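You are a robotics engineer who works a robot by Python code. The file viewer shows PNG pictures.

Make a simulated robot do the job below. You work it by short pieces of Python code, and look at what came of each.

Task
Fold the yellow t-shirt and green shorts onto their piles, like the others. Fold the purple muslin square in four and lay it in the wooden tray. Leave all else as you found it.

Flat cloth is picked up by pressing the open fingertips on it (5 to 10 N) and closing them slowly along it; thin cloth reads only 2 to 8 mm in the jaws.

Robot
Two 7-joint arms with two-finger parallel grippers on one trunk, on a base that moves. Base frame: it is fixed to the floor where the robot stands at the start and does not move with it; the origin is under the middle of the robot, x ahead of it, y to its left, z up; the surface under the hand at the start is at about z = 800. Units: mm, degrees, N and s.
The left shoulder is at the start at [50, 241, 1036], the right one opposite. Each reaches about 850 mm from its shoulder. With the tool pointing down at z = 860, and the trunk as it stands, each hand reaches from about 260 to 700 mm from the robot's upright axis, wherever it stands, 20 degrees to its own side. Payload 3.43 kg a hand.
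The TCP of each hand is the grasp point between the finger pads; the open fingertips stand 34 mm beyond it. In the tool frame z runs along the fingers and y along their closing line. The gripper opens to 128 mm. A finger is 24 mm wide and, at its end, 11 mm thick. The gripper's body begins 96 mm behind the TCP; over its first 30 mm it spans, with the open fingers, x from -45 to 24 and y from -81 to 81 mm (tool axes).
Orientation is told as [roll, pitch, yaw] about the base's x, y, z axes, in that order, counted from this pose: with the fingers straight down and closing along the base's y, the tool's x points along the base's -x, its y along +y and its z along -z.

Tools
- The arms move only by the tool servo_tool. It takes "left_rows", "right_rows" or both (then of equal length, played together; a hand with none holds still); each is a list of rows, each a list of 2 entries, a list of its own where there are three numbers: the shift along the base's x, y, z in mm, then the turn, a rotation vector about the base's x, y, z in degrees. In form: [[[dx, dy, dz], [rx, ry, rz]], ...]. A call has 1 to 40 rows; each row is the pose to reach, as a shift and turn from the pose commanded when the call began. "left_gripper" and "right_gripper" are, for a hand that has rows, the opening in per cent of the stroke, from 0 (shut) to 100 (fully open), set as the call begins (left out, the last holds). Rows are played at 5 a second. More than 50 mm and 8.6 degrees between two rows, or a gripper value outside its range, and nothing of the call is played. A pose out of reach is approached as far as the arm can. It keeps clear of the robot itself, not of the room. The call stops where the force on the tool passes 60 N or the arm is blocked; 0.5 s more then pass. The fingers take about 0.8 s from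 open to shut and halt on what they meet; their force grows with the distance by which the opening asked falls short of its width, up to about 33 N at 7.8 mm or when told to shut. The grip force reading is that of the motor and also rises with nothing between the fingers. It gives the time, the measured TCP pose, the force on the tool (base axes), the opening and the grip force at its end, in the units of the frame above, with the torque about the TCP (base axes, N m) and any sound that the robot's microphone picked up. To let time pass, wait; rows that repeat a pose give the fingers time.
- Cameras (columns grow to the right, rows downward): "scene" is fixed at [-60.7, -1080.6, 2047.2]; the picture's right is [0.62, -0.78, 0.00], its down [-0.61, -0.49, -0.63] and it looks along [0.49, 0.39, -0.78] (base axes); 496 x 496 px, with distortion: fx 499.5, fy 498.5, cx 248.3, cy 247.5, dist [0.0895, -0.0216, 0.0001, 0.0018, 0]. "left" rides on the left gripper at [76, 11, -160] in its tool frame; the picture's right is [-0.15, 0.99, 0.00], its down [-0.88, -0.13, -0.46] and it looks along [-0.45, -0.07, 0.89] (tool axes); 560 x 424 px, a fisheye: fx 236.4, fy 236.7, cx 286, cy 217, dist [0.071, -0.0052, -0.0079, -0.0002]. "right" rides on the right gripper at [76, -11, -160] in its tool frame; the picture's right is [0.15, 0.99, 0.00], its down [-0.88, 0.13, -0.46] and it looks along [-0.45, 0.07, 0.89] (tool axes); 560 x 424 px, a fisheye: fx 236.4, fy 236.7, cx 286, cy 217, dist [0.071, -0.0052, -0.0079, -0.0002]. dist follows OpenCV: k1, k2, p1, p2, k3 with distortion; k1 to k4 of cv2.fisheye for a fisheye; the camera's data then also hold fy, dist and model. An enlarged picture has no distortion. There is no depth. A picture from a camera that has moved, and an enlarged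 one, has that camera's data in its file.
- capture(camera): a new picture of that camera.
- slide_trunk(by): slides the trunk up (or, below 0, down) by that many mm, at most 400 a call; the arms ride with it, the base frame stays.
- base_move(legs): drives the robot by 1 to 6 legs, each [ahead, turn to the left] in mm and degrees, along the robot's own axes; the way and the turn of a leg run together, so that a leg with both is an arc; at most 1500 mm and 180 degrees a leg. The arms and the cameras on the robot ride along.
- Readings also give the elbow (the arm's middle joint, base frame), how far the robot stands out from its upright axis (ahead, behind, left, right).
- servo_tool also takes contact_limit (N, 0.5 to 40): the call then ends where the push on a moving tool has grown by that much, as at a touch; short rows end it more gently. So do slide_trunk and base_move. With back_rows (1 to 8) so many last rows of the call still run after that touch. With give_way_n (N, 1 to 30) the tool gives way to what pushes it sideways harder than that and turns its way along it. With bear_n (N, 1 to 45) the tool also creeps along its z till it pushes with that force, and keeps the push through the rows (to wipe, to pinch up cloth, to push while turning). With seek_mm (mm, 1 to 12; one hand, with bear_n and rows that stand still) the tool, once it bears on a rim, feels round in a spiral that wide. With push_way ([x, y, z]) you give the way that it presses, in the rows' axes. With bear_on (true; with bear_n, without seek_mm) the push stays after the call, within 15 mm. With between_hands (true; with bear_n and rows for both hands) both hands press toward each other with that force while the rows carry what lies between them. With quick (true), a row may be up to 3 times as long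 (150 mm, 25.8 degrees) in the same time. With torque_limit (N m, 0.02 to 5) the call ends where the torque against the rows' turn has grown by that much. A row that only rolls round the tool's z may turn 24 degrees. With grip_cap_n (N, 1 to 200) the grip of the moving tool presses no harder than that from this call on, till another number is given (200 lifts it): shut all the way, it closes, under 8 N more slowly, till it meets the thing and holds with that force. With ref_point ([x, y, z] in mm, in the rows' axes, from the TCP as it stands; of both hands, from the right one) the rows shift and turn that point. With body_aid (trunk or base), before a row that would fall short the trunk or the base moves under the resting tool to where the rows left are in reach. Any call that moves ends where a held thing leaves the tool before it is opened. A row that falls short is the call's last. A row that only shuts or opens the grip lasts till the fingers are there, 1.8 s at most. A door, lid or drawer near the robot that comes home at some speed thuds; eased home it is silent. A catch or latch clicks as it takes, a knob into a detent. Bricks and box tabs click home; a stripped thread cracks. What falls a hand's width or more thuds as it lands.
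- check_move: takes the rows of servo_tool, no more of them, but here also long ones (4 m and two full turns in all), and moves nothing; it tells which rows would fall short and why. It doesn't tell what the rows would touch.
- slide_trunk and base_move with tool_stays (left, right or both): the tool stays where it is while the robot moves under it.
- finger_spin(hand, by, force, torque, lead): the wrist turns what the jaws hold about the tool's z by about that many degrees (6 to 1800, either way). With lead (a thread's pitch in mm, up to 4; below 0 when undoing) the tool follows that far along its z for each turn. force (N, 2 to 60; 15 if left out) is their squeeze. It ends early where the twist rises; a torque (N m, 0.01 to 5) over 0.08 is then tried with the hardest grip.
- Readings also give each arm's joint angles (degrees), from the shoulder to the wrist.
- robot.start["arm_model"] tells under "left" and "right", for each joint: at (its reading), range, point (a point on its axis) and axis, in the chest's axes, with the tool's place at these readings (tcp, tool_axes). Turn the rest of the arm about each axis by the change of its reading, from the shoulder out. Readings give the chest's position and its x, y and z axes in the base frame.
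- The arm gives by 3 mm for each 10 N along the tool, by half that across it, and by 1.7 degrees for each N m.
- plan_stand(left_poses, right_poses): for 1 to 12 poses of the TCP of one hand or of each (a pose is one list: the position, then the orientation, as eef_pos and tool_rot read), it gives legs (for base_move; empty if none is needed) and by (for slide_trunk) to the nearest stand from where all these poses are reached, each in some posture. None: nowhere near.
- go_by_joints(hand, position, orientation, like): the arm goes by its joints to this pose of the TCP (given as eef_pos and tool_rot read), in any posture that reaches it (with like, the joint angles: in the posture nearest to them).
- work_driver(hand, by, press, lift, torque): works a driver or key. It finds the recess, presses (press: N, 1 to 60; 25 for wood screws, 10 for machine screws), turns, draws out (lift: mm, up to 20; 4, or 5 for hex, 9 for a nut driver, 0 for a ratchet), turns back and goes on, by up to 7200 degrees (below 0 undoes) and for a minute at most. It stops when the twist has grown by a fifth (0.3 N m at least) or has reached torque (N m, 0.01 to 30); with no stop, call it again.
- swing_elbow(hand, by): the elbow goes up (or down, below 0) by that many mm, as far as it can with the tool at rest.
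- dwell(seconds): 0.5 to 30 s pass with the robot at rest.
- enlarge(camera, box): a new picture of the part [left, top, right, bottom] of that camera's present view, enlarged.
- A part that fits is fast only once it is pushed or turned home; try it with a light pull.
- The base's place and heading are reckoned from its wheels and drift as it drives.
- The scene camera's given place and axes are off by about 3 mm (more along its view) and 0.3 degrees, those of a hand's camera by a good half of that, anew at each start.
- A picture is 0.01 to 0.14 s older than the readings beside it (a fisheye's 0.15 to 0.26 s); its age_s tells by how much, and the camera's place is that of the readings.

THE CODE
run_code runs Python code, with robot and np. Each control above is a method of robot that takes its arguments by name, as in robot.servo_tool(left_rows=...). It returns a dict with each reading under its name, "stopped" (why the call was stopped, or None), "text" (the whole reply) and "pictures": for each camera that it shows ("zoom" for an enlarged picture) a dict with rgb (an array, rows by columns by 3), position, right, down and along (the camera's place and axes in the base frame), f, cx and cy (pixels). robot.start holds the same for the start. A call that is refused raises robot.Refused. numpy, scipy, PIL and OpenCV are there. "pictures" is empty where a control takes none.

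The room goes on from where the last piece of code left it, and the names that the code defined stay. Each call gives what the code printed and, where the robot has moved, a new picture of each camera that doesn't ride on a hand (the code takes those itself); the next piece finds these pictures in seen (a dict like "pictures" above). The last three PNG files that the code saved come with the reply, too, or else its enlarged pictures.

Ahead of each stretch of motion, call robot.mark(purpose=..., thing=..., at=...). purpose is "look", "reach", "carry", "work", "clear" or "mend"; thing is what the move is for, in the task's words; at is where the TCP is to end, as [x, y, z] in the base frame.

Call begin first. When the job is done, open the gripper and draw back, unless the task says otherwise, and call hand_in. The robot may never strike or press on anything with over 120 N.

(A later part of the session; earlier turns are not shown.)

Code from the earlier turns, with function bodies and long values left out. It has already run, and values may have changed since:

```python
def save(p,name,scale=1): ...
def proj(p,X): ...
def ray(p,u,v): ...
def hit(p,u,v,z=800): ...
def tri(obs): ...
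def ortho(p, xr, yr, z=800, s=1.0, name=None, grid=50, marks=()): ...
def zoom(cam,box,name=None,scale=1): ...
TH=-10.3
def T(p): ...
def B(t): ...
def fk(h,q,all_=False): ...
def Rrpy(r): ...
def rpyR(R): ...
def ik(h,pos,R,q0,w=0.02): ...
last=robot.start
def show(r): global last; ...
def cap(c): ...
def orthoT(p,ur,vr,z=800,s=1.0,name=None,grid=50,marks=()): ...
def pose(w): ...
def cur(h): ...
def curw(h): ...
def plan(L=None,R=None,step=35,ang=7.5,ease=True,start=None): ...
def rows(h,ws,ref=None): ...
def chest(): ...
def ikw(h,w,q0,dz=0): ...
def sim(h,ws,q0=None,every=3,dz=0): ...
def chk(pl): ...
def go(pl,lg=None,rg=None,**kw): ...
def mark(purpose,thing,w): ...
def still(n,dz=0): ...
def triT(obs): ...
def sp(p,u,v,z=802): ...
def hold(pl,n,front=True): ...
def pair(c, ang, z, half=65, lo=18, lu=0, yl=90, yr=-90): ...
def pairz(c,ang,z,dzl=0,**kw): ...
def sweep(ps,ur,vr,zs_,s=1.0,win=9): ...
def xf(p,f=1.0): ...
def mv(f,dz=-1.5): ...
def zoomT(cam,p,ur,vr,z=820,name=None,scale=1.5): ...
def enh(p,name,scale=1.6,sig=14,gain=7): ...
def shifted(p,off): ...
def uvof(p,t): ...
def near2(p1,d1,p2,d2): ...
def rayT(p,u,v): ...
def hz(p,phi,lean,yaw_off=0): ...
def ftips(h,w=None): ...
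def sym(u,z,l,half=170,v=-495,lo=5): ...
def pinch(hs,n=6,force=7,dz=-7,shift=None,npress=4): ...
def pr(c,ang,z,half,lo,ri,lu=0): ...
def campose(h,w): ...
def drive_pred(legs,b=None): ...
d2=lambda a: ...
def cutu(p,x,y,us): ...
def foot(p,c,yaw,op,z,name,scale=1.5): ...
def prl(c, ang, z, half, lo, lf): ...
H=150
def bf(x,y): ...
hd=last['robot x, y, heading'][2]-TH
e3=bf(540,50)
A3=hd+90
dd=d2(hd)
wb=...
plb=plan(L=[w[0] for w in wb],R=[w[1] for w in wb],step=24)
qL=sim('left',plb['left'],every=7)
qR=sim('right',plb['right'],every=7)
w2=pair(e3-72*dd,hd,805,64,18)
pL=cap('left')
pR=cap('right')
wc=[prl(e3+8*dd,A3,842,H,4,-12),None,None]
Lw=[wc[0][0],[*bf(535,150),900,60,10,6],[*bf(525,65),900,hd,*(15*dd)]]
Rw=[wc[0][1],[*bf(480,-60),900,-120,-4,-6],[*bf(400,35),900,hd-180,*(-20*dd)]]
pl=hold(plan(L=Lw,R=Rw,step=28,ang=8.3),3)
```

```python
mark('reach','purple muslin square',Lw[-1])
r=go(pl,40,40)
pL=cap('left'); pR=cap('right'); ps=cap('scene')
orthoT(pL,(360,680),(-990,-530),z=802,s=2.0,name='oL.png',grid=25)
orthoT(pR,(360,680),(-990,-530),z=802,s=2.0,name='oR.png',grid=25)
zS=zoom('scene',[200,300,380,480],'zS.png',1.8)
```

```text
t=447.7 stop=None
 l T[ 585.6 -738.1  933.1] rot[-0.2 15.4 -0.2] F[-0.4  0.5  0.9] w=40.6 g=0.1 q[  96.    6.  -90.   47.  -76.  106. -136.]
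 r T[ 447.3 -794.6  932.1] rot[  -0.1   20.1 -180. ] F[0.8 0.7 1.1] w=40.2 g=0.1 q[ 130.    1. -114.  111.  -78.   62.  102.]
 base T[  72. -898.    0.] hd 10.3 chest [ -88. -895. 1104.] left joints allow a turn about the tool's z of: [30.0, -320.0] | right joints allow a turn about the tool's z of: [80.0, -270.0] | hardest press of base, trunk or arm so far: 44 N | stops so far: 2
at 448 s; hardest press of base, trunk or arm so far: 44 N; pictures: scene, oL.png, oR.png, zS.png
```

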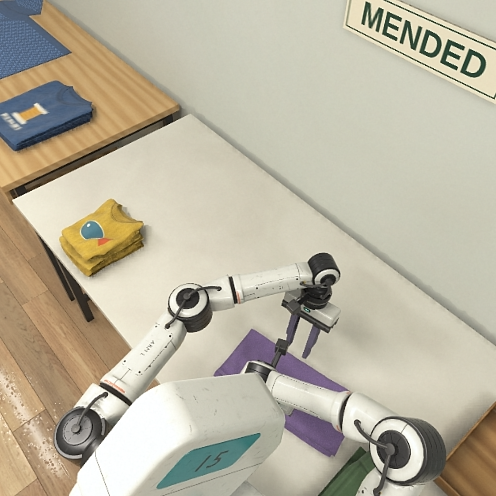

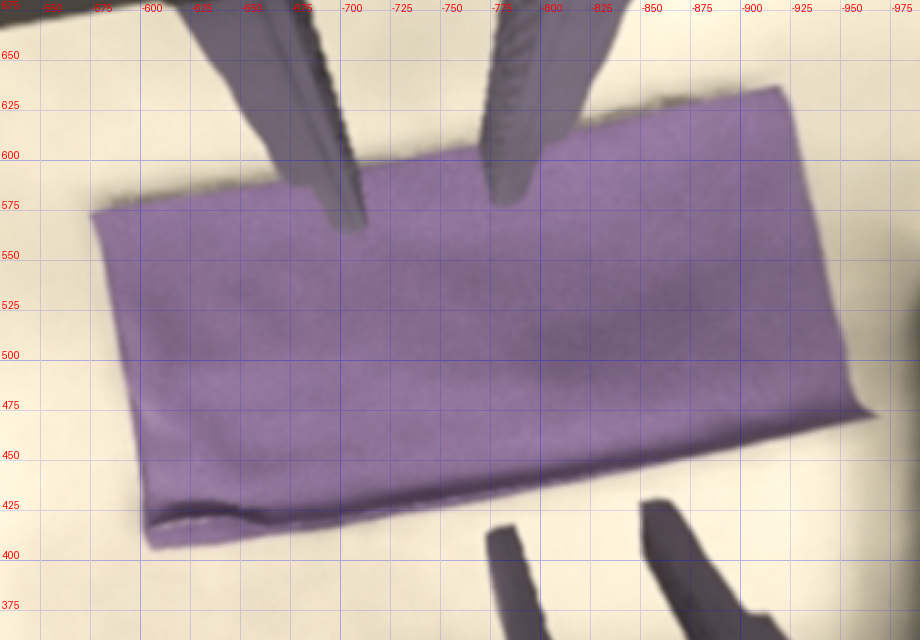

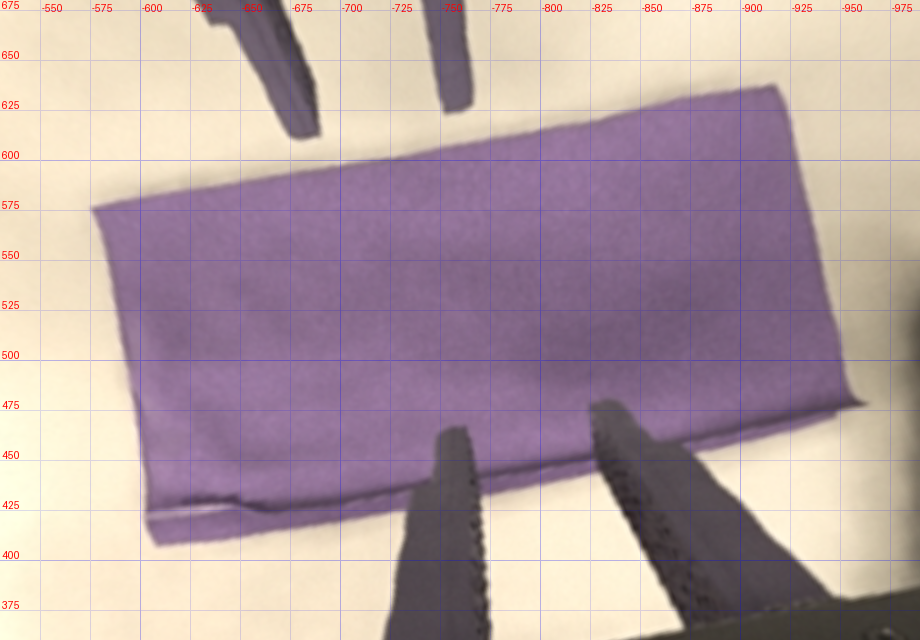

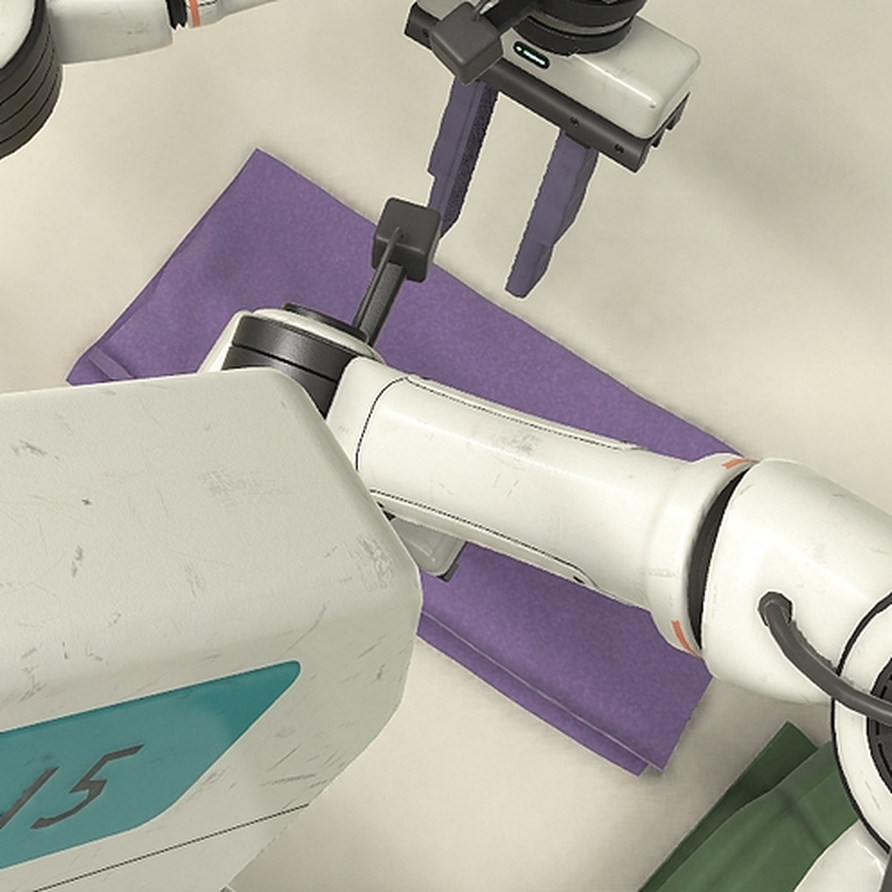

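```python
A4=10.5; dd=d2(A4); nm=np.array([439.5,-778.]); fm=np.array([605.5,-747.5])
Lw=[[*(fm-18*dd),830,A4,*(15*dd)],[*(fm-18*dd),817,A4,*(15*dd)],[*(fm-19*dd),811,A4,*(15*dd)]]
Rw=[[*(nm+33*dd),832,A4-180,*(-20*dd)],[*(nm+30*dd),819,A4-180,*(-20*dd)],[*(nm+21*dd),812,A4-180,*(-19*dd)]]
pl=plan(L=Lw,R=Rw,step=18)
sim('left',pl['left'],every=60); sim('right',pl['right'],every=60)
chk(pl)
mark('reach','purple muslin square',Lw[-1])
r=go(pl,50,50)
if not r['stopped']:
    mark('work','purple muslin square',Lw[-1])
    r=pinch(['left','right'],n=6,force=8,dz=-6,npress=4)
pL=cap('left'); pR=cap('right'); ps=cap('scene'); save(pL,'l.png',1.5); save(pR,'r.png',1.5)
zS=zoom('scene',[200,300,380,480],'zS.png',1.8)
```

```text
l 0 [ 579 -742  893   10   15    3] q [  95    5  -90   47  -76  105 -137] e0.0 elb [ 383 -589 1132] wr [ 649 -729 1153]
l 6 [ 587 -751  811   10   15    3] q [  88    2  -93   43  -79   98 -139] e0.0 elb [ 387 -604 1091] wr [ 656 -738 1072]
r 0 [ 462 -788  893 -170  -20   -4] q [ 129    0 -115  110  -79   61  102] e0.0 elb [  405 -1067  1292] wr [ 371 -805 1147]
r 6 [ 460 -774  812 -170  -19   -3] q [ 120   -7 -122  107  -88   55  109] e0.0 elb [  420 -1025  1249] wr [ 374 -790 1067]
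check 7 every row is in reach
t=449.5 stop=None
 l T[ 596.2 -749.6  843.2] rot[ 0.  14.6  0.3] F[1.5 1.4 1.1] w=50.3 g=0.1 q[  88.    2.  -93.   43.  -80.   97. -138.]
 r T[ 449.8 -775.6  844.3] rot[ -0.2  18.8 180. ] F[ 0.5 -0.4  0.2] w=49.9 g=0.0 q[ 121.   -7. -122.  106.  -87.   55.  109.]
 base T[  72. -898.    0.] hd 10.3 chest [ -88. -895. 1103.] left joints allow a turn about the tool's z of: [30.0, -310.0] | right joints allow a turn about the tool's z of: [60.0, -280.0] | hardest press of base, trunk or arm so far: 44 N | stops so far: 2
t=450.5 stop=None
 l T[ 595.  -749.9  836.8] rot[ 0.  14.5  0.3] F[1.2 0.7 8. ] w=50.3 g=0.1 q[  87.    2.  -93.   43.  -80.   97. -138.]
 r T[ 450.3 -775.2  837.8] rot[  -0.1   18.9 -179.9] F[1.1 0.8 6.2] w=49.9 g=0.3 q[ 120.   -8. -123.  106.  -88.   54.  109.]
 base T[  72. -898.    0.] hd 10.3 chest [ -89. -895. 1104.] left joints allow a turn about the tool's z of: [30.0, -310.0] | right joints allow a turn about the tool's z of: [60.0, -280.0] | hardest press of base, trunk or arm so far: 44 N | stops so far: 2
t=456.7 stop=None
 l T[ 594.4 -750.3  836.8] rot[ 0.1 14.6  0.3] F[1.  1.8 7.6] w=3.9 g=7.6 q[  87.    2.  -93.   43.  -80.   97. -138.]
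 r T[ 450.4 -775.   837.8] rot[   0.    19.1 -179.8] F[-0.3  0.5  8.4] w=10.5 g=31.3 q[ 120.   -8. -123.  106.  -88.   54.  109.]
 base T[  72. -898.    0.] hd 10.3 chest [ -89. -895. 1103.] left joints allow a turn about the tool's z of: [30.0, -310.0] | right joints allow a turn about the tool's z of: [60.0, -280.0] | hardest press of base, trunk or arm so far: 44 N | stops so far: 2
at 457 s; hardest press of base, trunk or arm so far: 44 N; pictures: scene, l.png, r.png, zS.png
```

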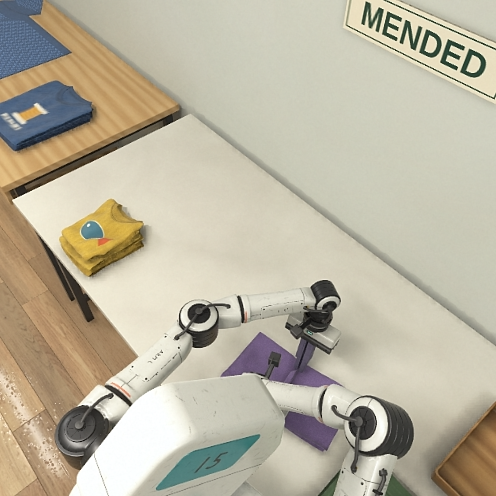

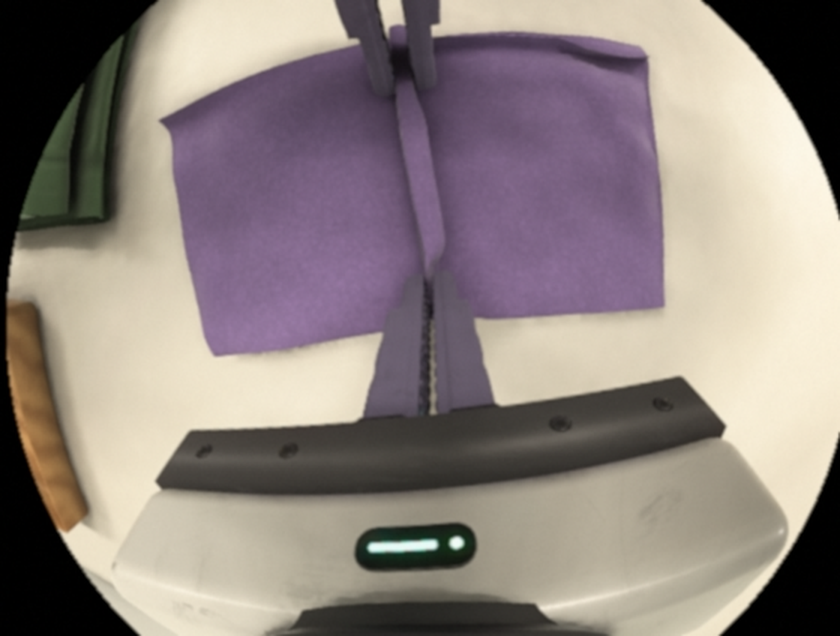

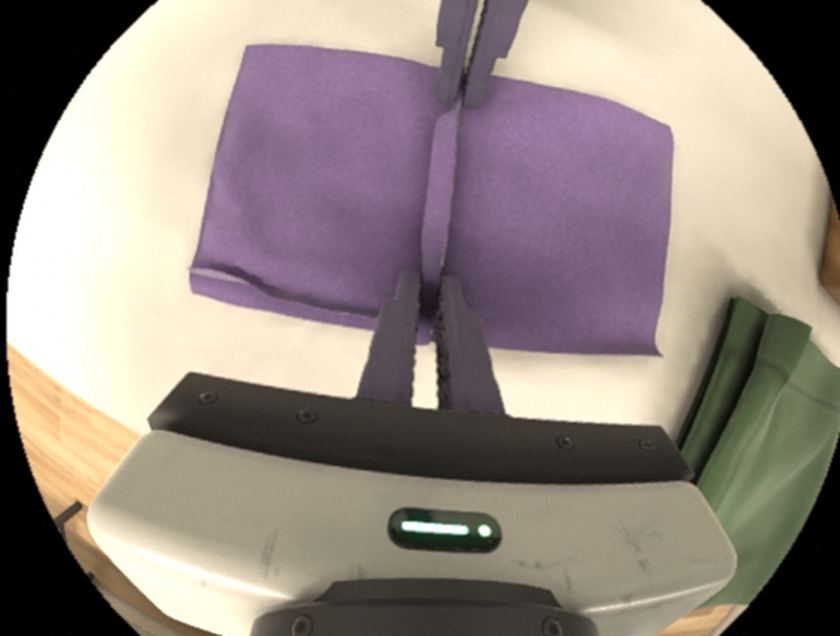

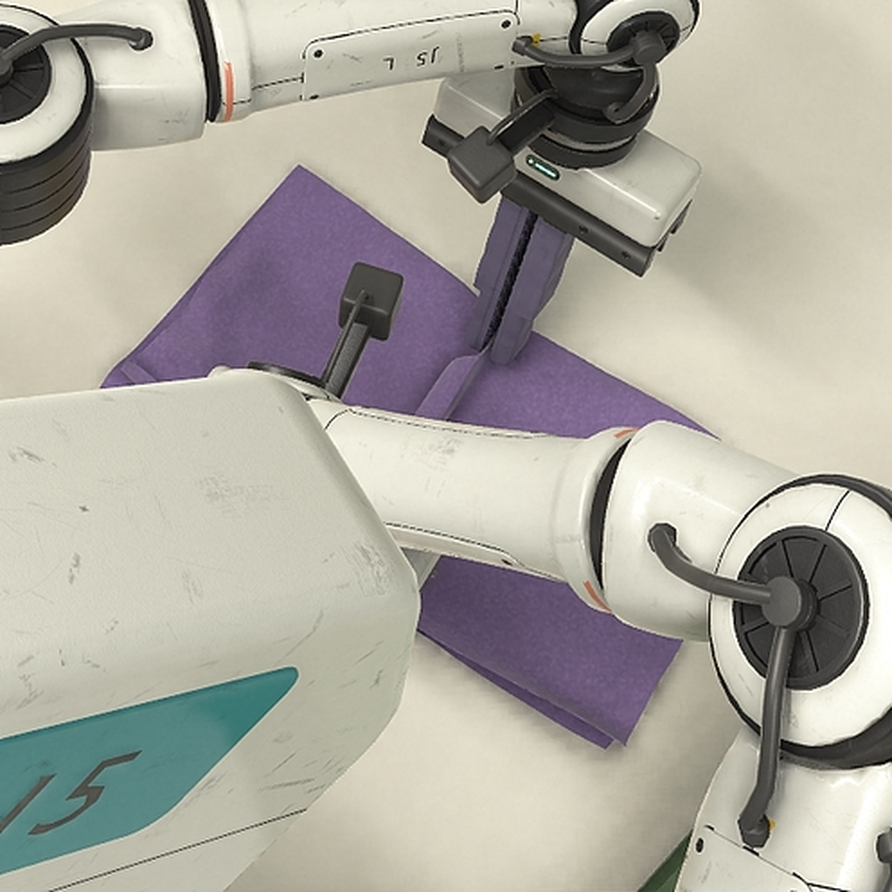

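```python
zL=zoom('left',[225,0,315,90],'zL.png',1.5)
zR=zoom('right',[240,155,330,245],'zR.png',1.5)
orthoT(pR,(380,660),(-960,-560),z=802,s=2.2,name='oR.png',grid=25)
```

```text
at 457 s; hardest press of base, trunk or arm so far: 44 N; pictures: zL.png, zR.png, oR.png
```

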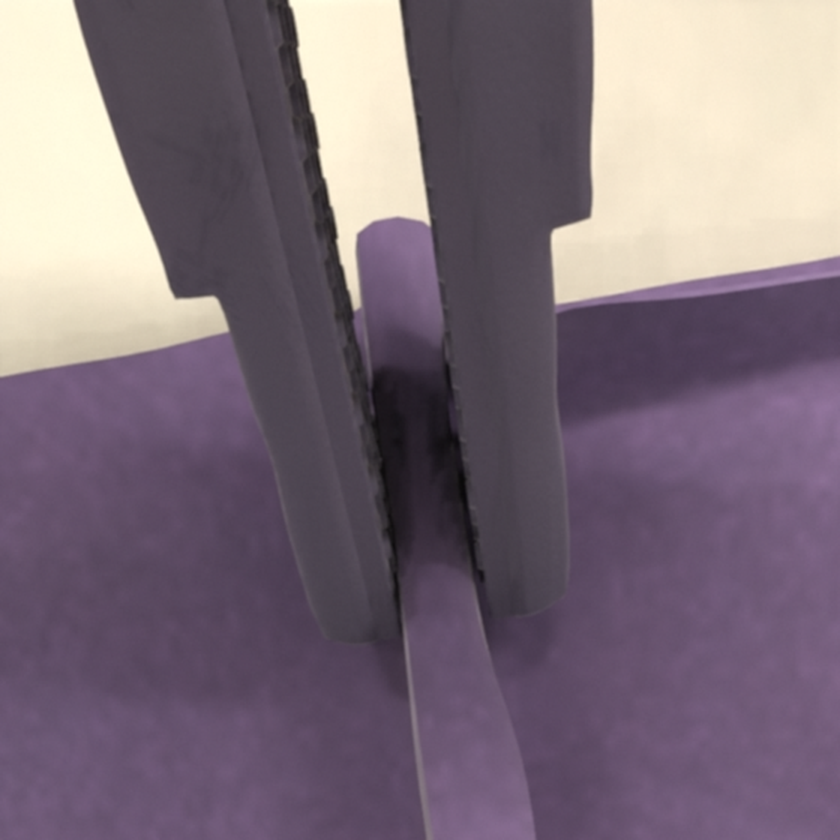

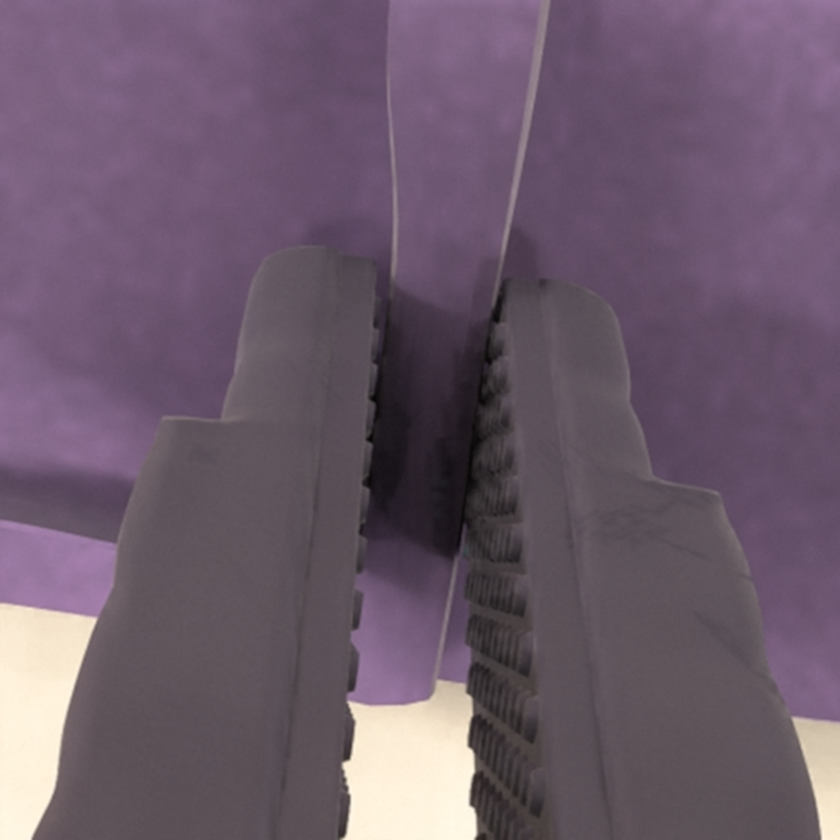

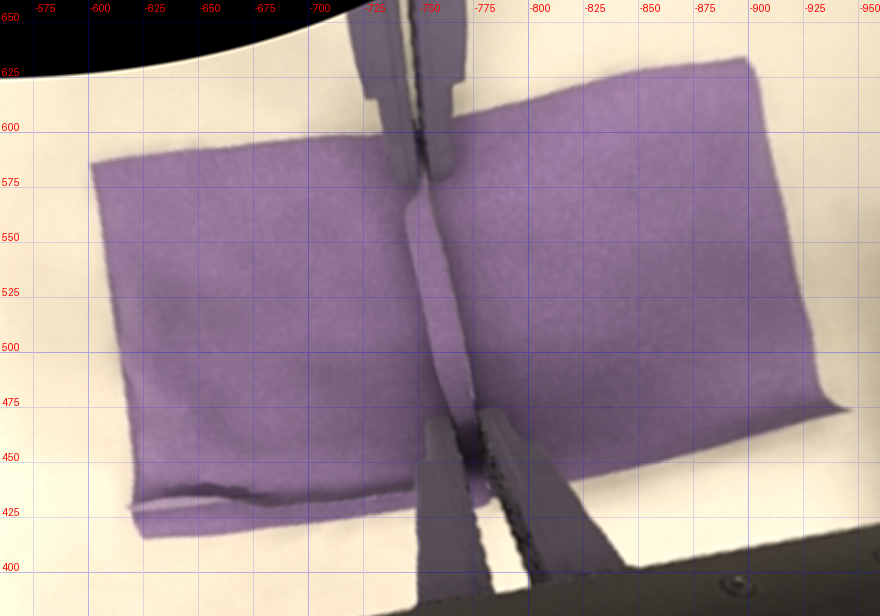

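```python
wl,wr=curw('left'),curw('right'); c4=(wl[:2]+wr[:2])/2; H4=np.linalg.norm(wl[:2]-wr[:2])/2; print(wl.round(),wr.round(),H4)
def p4(c,ang,z,lL,lR,lu,half=None):
    half=H4 if half is None else half
    d=d2(ang); b=-lu*d2(hd); c=np.array(c,float)
    return [*(c+half*d),z,ang,*(lL*d+b)],[*(c-half*d),z,ang-180,*(-lR*d+b)]
ws=[p4(bf(466,44),12,880,14,19,0),p4(bf(462,35),26,965,14,19,0),p4(bf(470,15),62,1022,16,17,8),p4(bf(490,0),hd+90,1040,16,16,22)]
pl=plan(L=[w[0] for w in ws],R=[w[1] for w in ws],step=26,ang=7.5)
sim('left',pl['left'],every=3); sim('right',pl['right'],every=3)
chk(pl)
legs=[[-90,72],[-330,0],[50,-84.6],[100,0]]; print(drive_pred(legs))
```

```text
[ 586. -752.  804.   11.   14.    3.] [ 461. -773.  806. -170.  -19.   -3.] 63.20665603773293
l 0 [ 586 -754  817   11   14    3] q [  88    2  -93   44  -80   98 -138] e0.0 elb [ 386 -603 1094] wr [ 652 -742 1079]
l 3 [ 584 -758  891   13   14    3] q [  95    3  -90   46  -77  104 -133] e0.0 elb [ 384 -600 1131] wr [ 647 -744 1153]
l 6 [ 578 -754  961   25   13    6] q [ 101    6  -87   47  -72  108 -120] e0.0 elb [ 377 -587 1165] wr [ 637 -726 1223]
l 9 [ 568 -747 1004   46    7   11] q [105  15 -84  60 -69 104 -94] e0.0 elb [ 358 -539 1185] wr [ 600 -697 1268]
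l 12 [ 560 -744 1025   66   -2   13] q [108  24 -84  76 -69  96 -68] e0.0 elb [ 333 -497 1196] wr [ 549 -684 1288]
l 15 [ 550 -745 1036   85  -14   13] q [111  31 -84  92 -74  88 -40] e0.0 elb [ 306 -464 1205] wr [ 487 -687 1293]
l 18 [ 543 -748 1040  100  -25   12] q [113  37 -85 107 -83  81 -17] e0.0 elb [ 285 -443 1208] wr [ 432 -695 1280]
r 0 [ 461 -774  819 -169  -19   -3] q [ 121   -6 -121  107  -87   55  108] e0.0 elb [  418 -1028  1253] wr [ 374 -791 1074]
r 3 [ 461 -787  891 -167  -19   -4] q [ 128    1 -115  109  -79   61   99] e0.0 elb [  408 -1070  1287] wr [ 375 -806 1146]
r 6 [ 463 -807  961 -155  -17   -8] q [ 132   12 -108  112  -73   66   79] e0.0 elb [  401 -1132  1303] wr [ 384 -844 1217]
r 9 [ 481 -838 1004 -134  -16  -13] q [ 131   25 -103  114  -71   69   51] e0.0 elb [  400 -1198  1291] wr [ 407 -899 1257]
r 12 [ 507 -858 1025 -114  -16  -17] q [ 129   32 -101  113  -71   71   24] e0.0 elb [  401 -1234  1272] wr [ 435 -935 1273]
r 15 [ 537 -869 1036  -95  -17  -19] q [126  36 -99 110 -73  72  -1] e0.0 elb [  403 -1250  1257] wr [ 460 -956 1280]
r 18 [ 565 -873 1040  -80  -19  -20] q [124  36 -98 106 -75  71 -19] e0.0 elb [  408 -1252  1249] wr [ 480 -962 1280]
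check 19 every row is in reach
[[   14.   -959.     82.3]
 [  -30.  -1286.     82.3]
 [    4.  -1257.     -2.3]
 [  104.  -1261.     -2.3]]
at 457 s; hardest press of base, trunk or arm so far: 44 N; pictures: scene
```

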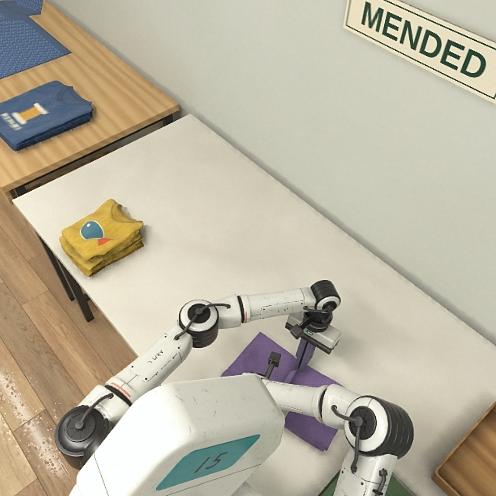

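```python
mark('carry','purple muslin square',ws[-1][0])
r=go(pl,0,0,grip_cap_n=200)
pL=cap('left'); pR=cap('right'); ps=cap('scene'); save(pL,'l.png',1.5); save(pR,'r.png',1.5)
zS=zoom('scene',[225,265,385,425],'zS.png',1.6)
```

```text
t=461.1 stop=None
 l T[ 528.8 -741.2 1065.8] rot[-22.6  16.   86.8] F[ 0.9  1.2 -1.6] w=3.5 g=6.9 q[113.  37. -85. 107. -83.  80. -16.]
 r T[ 554.8 -884.8 1067.2] rot[ 22.7  15.3 -87.3] F[0.3 0.3 0.4] w=10.1 g=29.1 q[124.  36. -99. 107. -76.  71. -18.]
 base T[  72. -898.    0.] hd 10.3 chest [ -88. -895. 1103.] left joints allow a turn about the tool's z of: [150.0, -190.0] | right joints allow a turn about the tool's z of: [220.0, -150.0] | hardest press of base, trunk or arm so far: 44 N | stops so far: 2
at 462 s; hardest press of base, trunk or arm so far: 44 N; pictures: scene, l.png, r.png, zS.png
```

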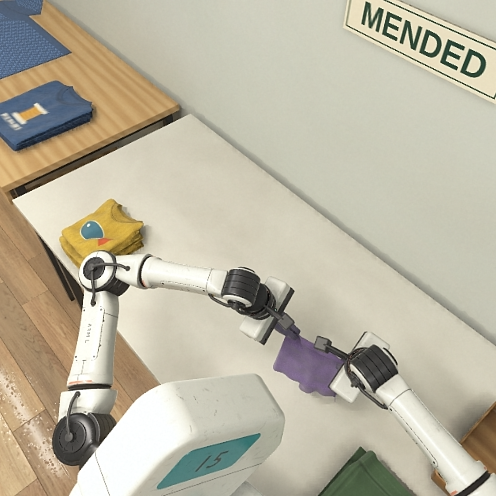

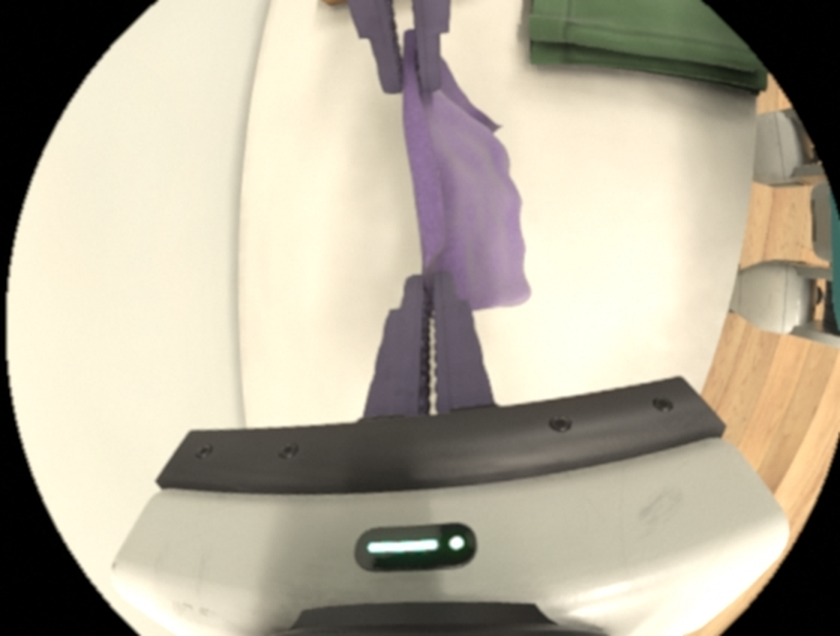

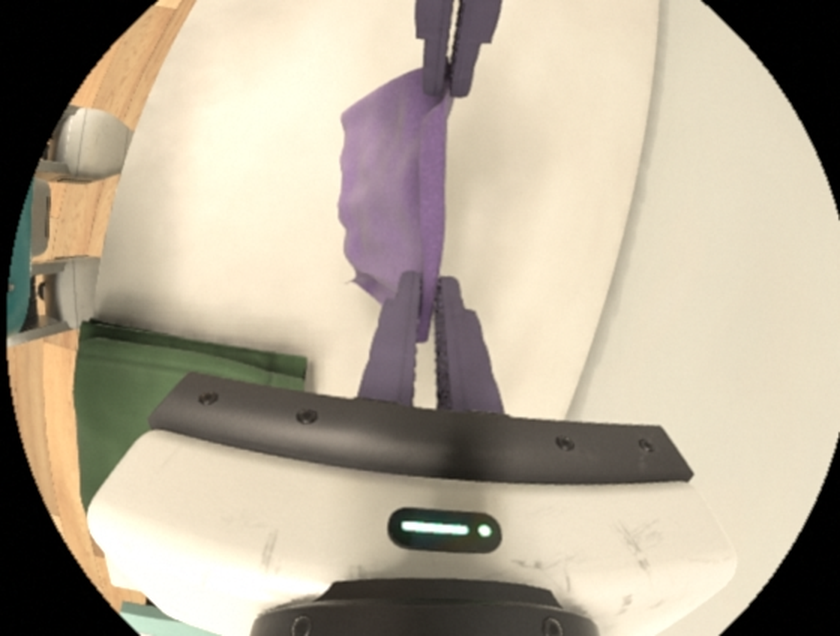

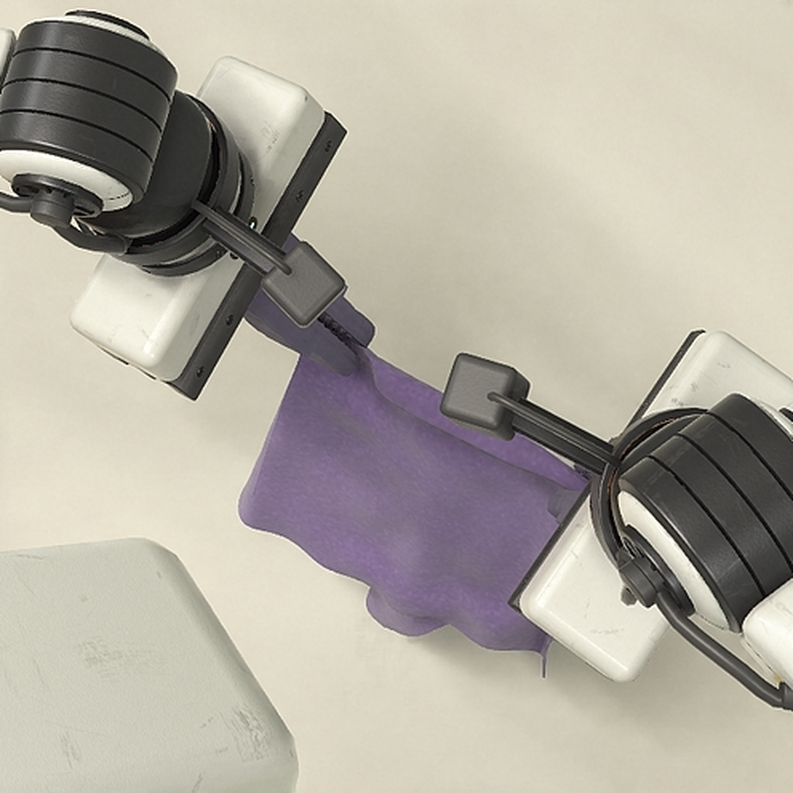

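```python
zL=zoom('left',[240,10,370,140],'zL.png',1.6)
zR=zoom('right',[205,130,315,240],'zR.png',1.5)
zS=zoom('scene',[280,358,345,410],'zS.png',1.8)
```

```text
at 462 s; hardest press of base, trunk or arm so far: 44 N; pictures: zL.png, zR.png, zS.png
```

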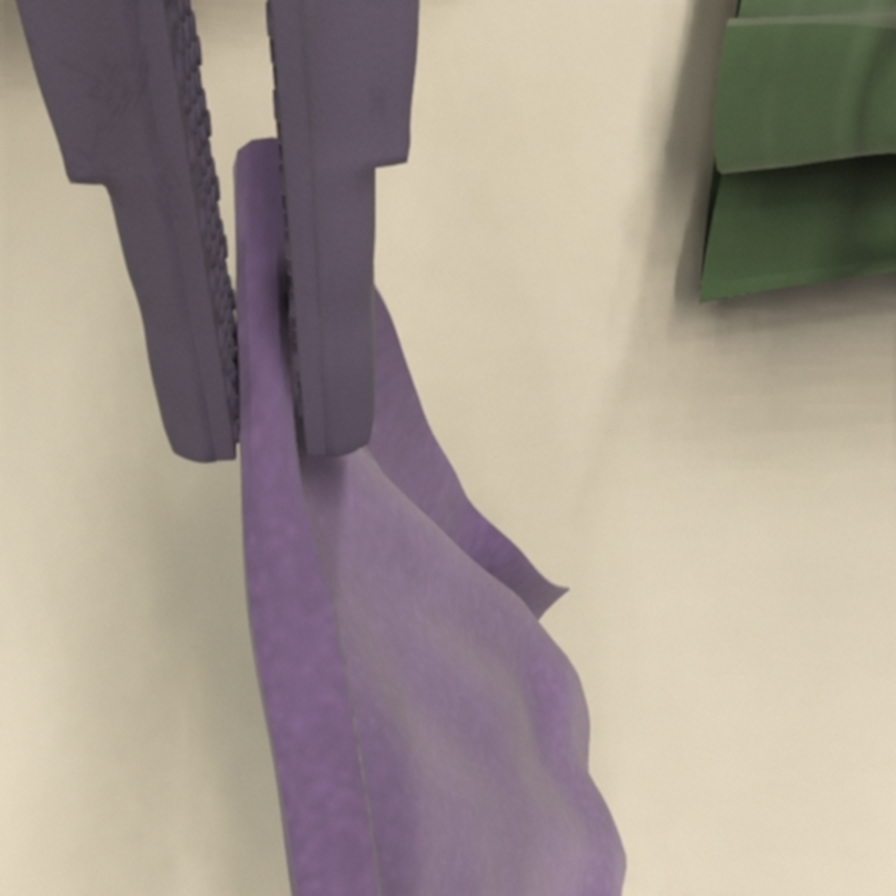

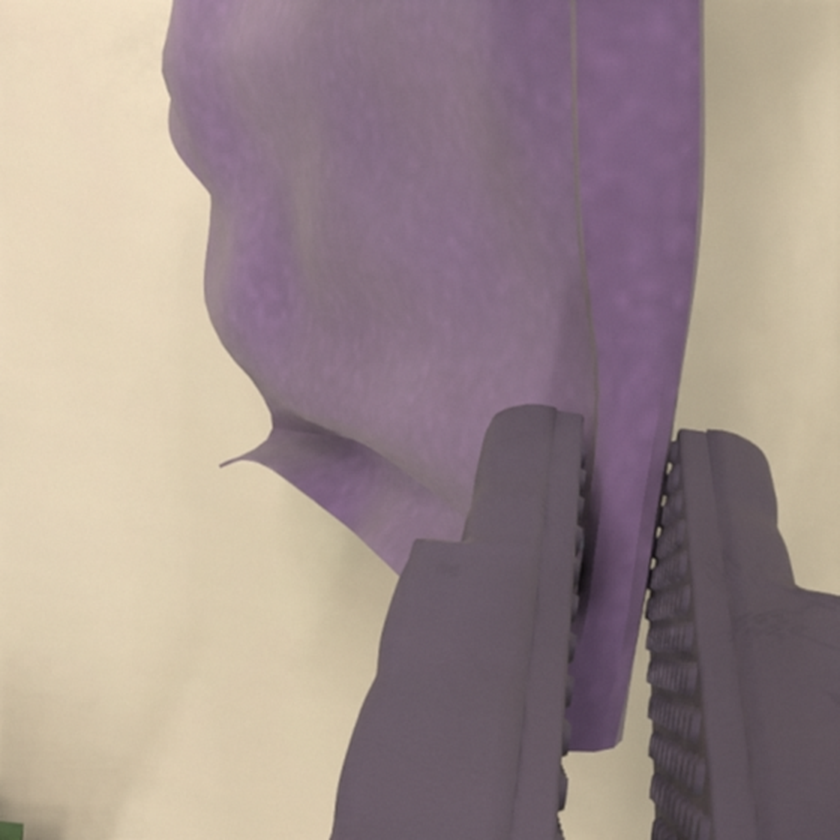

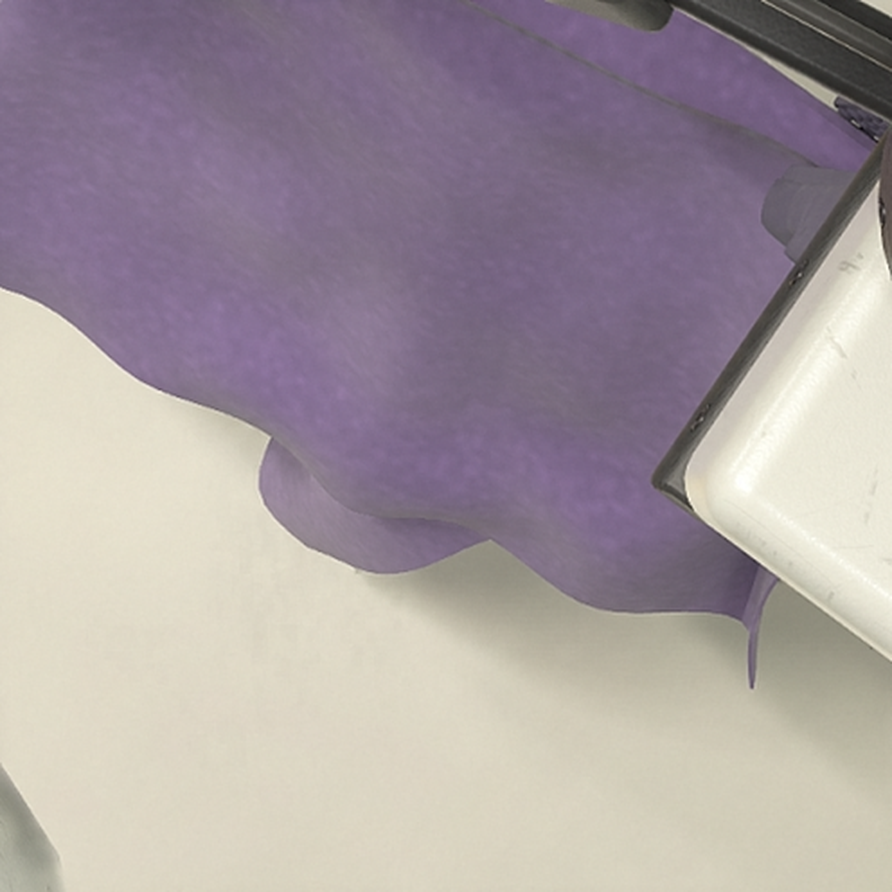

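```python
ps=cap('scene'); zF=zoom('scene',[225,265,385,425])
# calibrate the scene offset on the corner seen by all three cameras
Xc=tri([(zL,568/1.6,589/1.6),(zR,220/1.5,466/1.5)])[0]; print('corner',T(Xc).round())
o,d=rayT(zS,752/1.8,688/1.8); q_=o+d*(T(Xc)[2]-o[2])/d[2]; off=T(Xc)-q_; print('off',off.round())
o,d=rayT(shifted(zS,off),330/1.8,560/1.8)
def purple(p,X):
    x,y=proj(p,B(X)); c=p['rgb'][int(y),int(x)].astype(int); return bool(c[2]>c[1]+8),int(x*1.5),int(y*1.5)
for z in range(900,795,-10):
    X=o+d*(z-o[2])/d[2]; print(X.round(),purple(pL,X),purple(pR,X))
print('near-half edge',[ (lambda o,d:(o+d*(885-o[2])/d[2]).round())(*rayT(shifted(zS,off),a/1.8,b/1.8)) for a,b in ((150,385),(370,510),(620,610))])
```

```text
corner [ 548. -890.  883.]
off [-44. -31.   0.]
[ 504. -830.  900.] (False, 538, 188) (False, 315, 209)
[ 507. -828.  890.] (False, 535, 192) (False, 318, 208)
[ 511. -825.  880.] (False, 533, 195) (False, 321, 208)
[ 514. -823.  870.] (False, 530, 199) (False, 324, 207)
[ 518. -820.  860.] (False, 528, 202) (False, 327, 207)
[ 522. -818.  850.] (False, 525, 205) (False, 330, 206)
[ 525. -816.  840.] (False, 523, 208) (False, 332, 206)
[ 529. -813.  830.] (False, 521, 211) (False, 335, 205)
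[ 532. -811.  820.] (False, 519, 214) (False, 337, 205)
[ 536. -808.  810.] (True, 517, 216) (True, 339, 205)
[ 540. -806.  800.] (True, 515, 219) (True, 341, 204)
near-half edge [array([ 508., -782.,  885.]), array([ 521., -825.,  885.]), array([ 541., -866.,  885.])]
at 462 s; hardest press of base, trunk or arm so far: 44 N; pictures: 598_zoom.png
```

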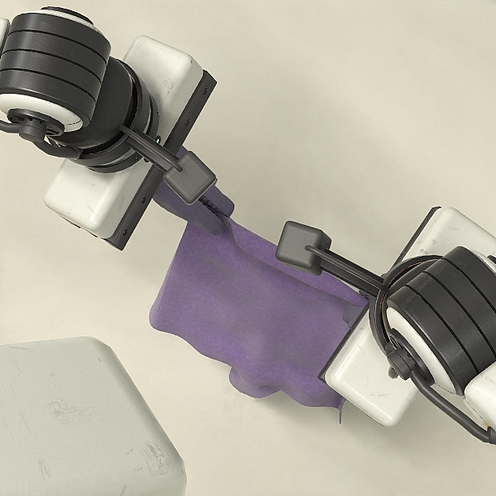

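```python
ws=[p4(bf(440,-10),hd+90,1005,16,16,14),p4(bf(425,-15),hd+90,975,16,16,8),p4(bf(440,-15),hd+90,955,16,16,4),p4(bf(505,-15),hd+90,880,16,16,-2),p4(bf(562,-15),hd+90,822,16,16,-6)]
pl=plan(L=[w[0] for w in ws],R=[w[1] for w in ws],step=22,ang=7.5)
sim('left',pl['left'],every=30); sim('right',pl['right'],every=30)
chk(pl)
mark('mend','purple muslin square',ws[-1][0])
r=go(pl)
pL=cap('left'); pR=cap('right'); ps=cap('scene'); save(pL,'l.png',1.5); save(pR,'r.png',1.5)
zS=zoom('scene',[215,320,365,470],'zS.png',1.6)
```

```text
l 0 [ 532 -752 1032  100  -23   12] q [113  37 -85 109 -82  80 -15] e0.0 elb [ 285 -440 1205] wr [ 426 -696 1274]
l 14 [ 616 -750  822  100    3   17] q [ 89  16 -92  59 -74  81 -49] e0.0 elb [ 366 -530 1095] wr [ 630 -672 1080]
r 0 [ 554 -878 1033  -80  -18  -19] q [124  37 -99 109 -75  72 -18] e0.0 elb [  406 -1256  1248] wr [ 474 -965 1275]
r 14 [ 639 -875  822  -80    9  -15] q [  94   20 -104   61  -64   76  -54] e0.0 elb [  473 -1157  1122] wr [ 680 -943 1080]
check 15 every row is in reach
t=465.3 stop=None
 l T[ 617.  -740.5  854.3] rot[ 6.2 15.9 90.7] F[1.3 0.6 1.6] w=3.5 g=7.0 q[ 88.  17. -92.  59. -74.  81. -49.]
 r T[ 643.7 -882.8  854.5] rot[ -6.3  16.1 -90.6] F[-0.3  1.2  2. ] w=10.1 g=30.0 q[  94.   20. -103.   60.  -64.   77.  -54.]
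 base T[  72. -898.    0.] hd 10.3 chest [ -88. -895. 1103.] left joints allow a turn about the tool's z of: [120.0, -230.0] | right joints allow a turn about the tool's z of: [240.0, -120.0] | hardest press of base, trunk or arm so far: 44 N | stops so far: 2
at 465 s; hardest press of base, trunk or arm so far: 44 N; pictures: scene, l.png, r.png, zS.png
```

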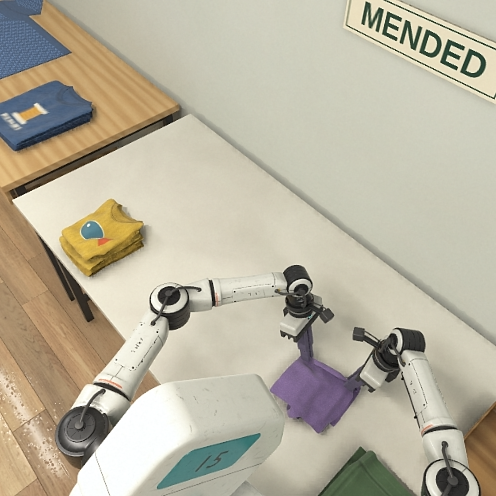

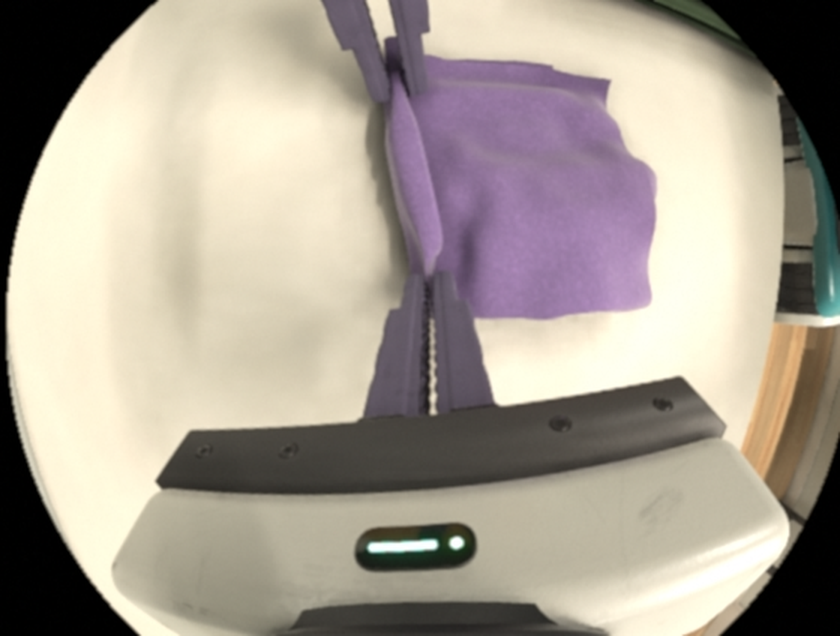

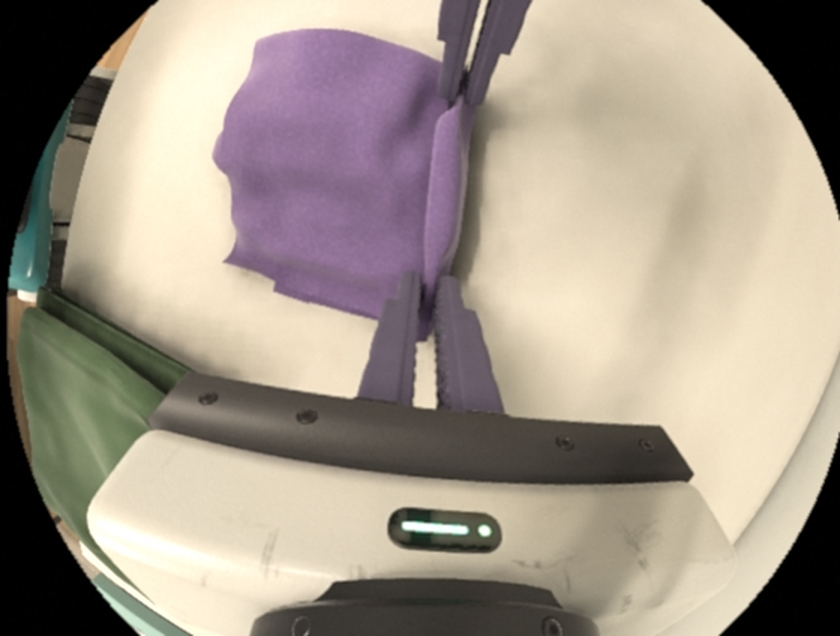

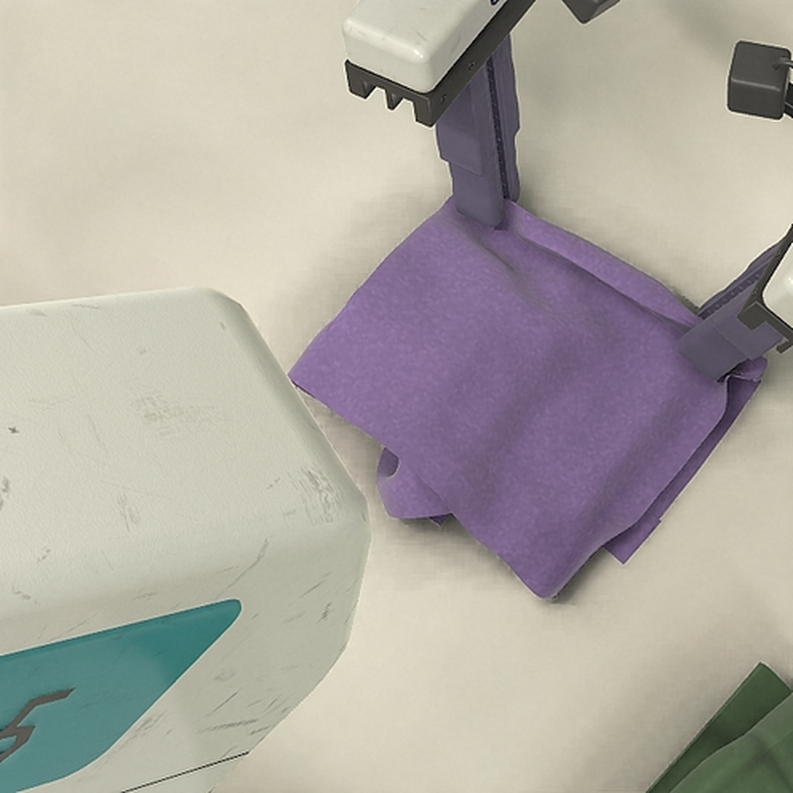

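```python
zS=zoom('scene',[258,365,323,430],'zS.png',1.8)
zL=zoom('left',[340,100,460,225],'zL.png',1.5)
zR=zoom('right',[130,5,260,135],'zR.png',1.5)
print(triT([(pL,652/1.5,301/1.5),(pR,257/1.5,41/1.5)]))
```

```text
(array([ 468., -749.,  825.]), array([3., 3.]))
at 465 s; hardest press of base, trunk or arm so far: 44 N; pictures: zS.png, zL.png, zR.png
```

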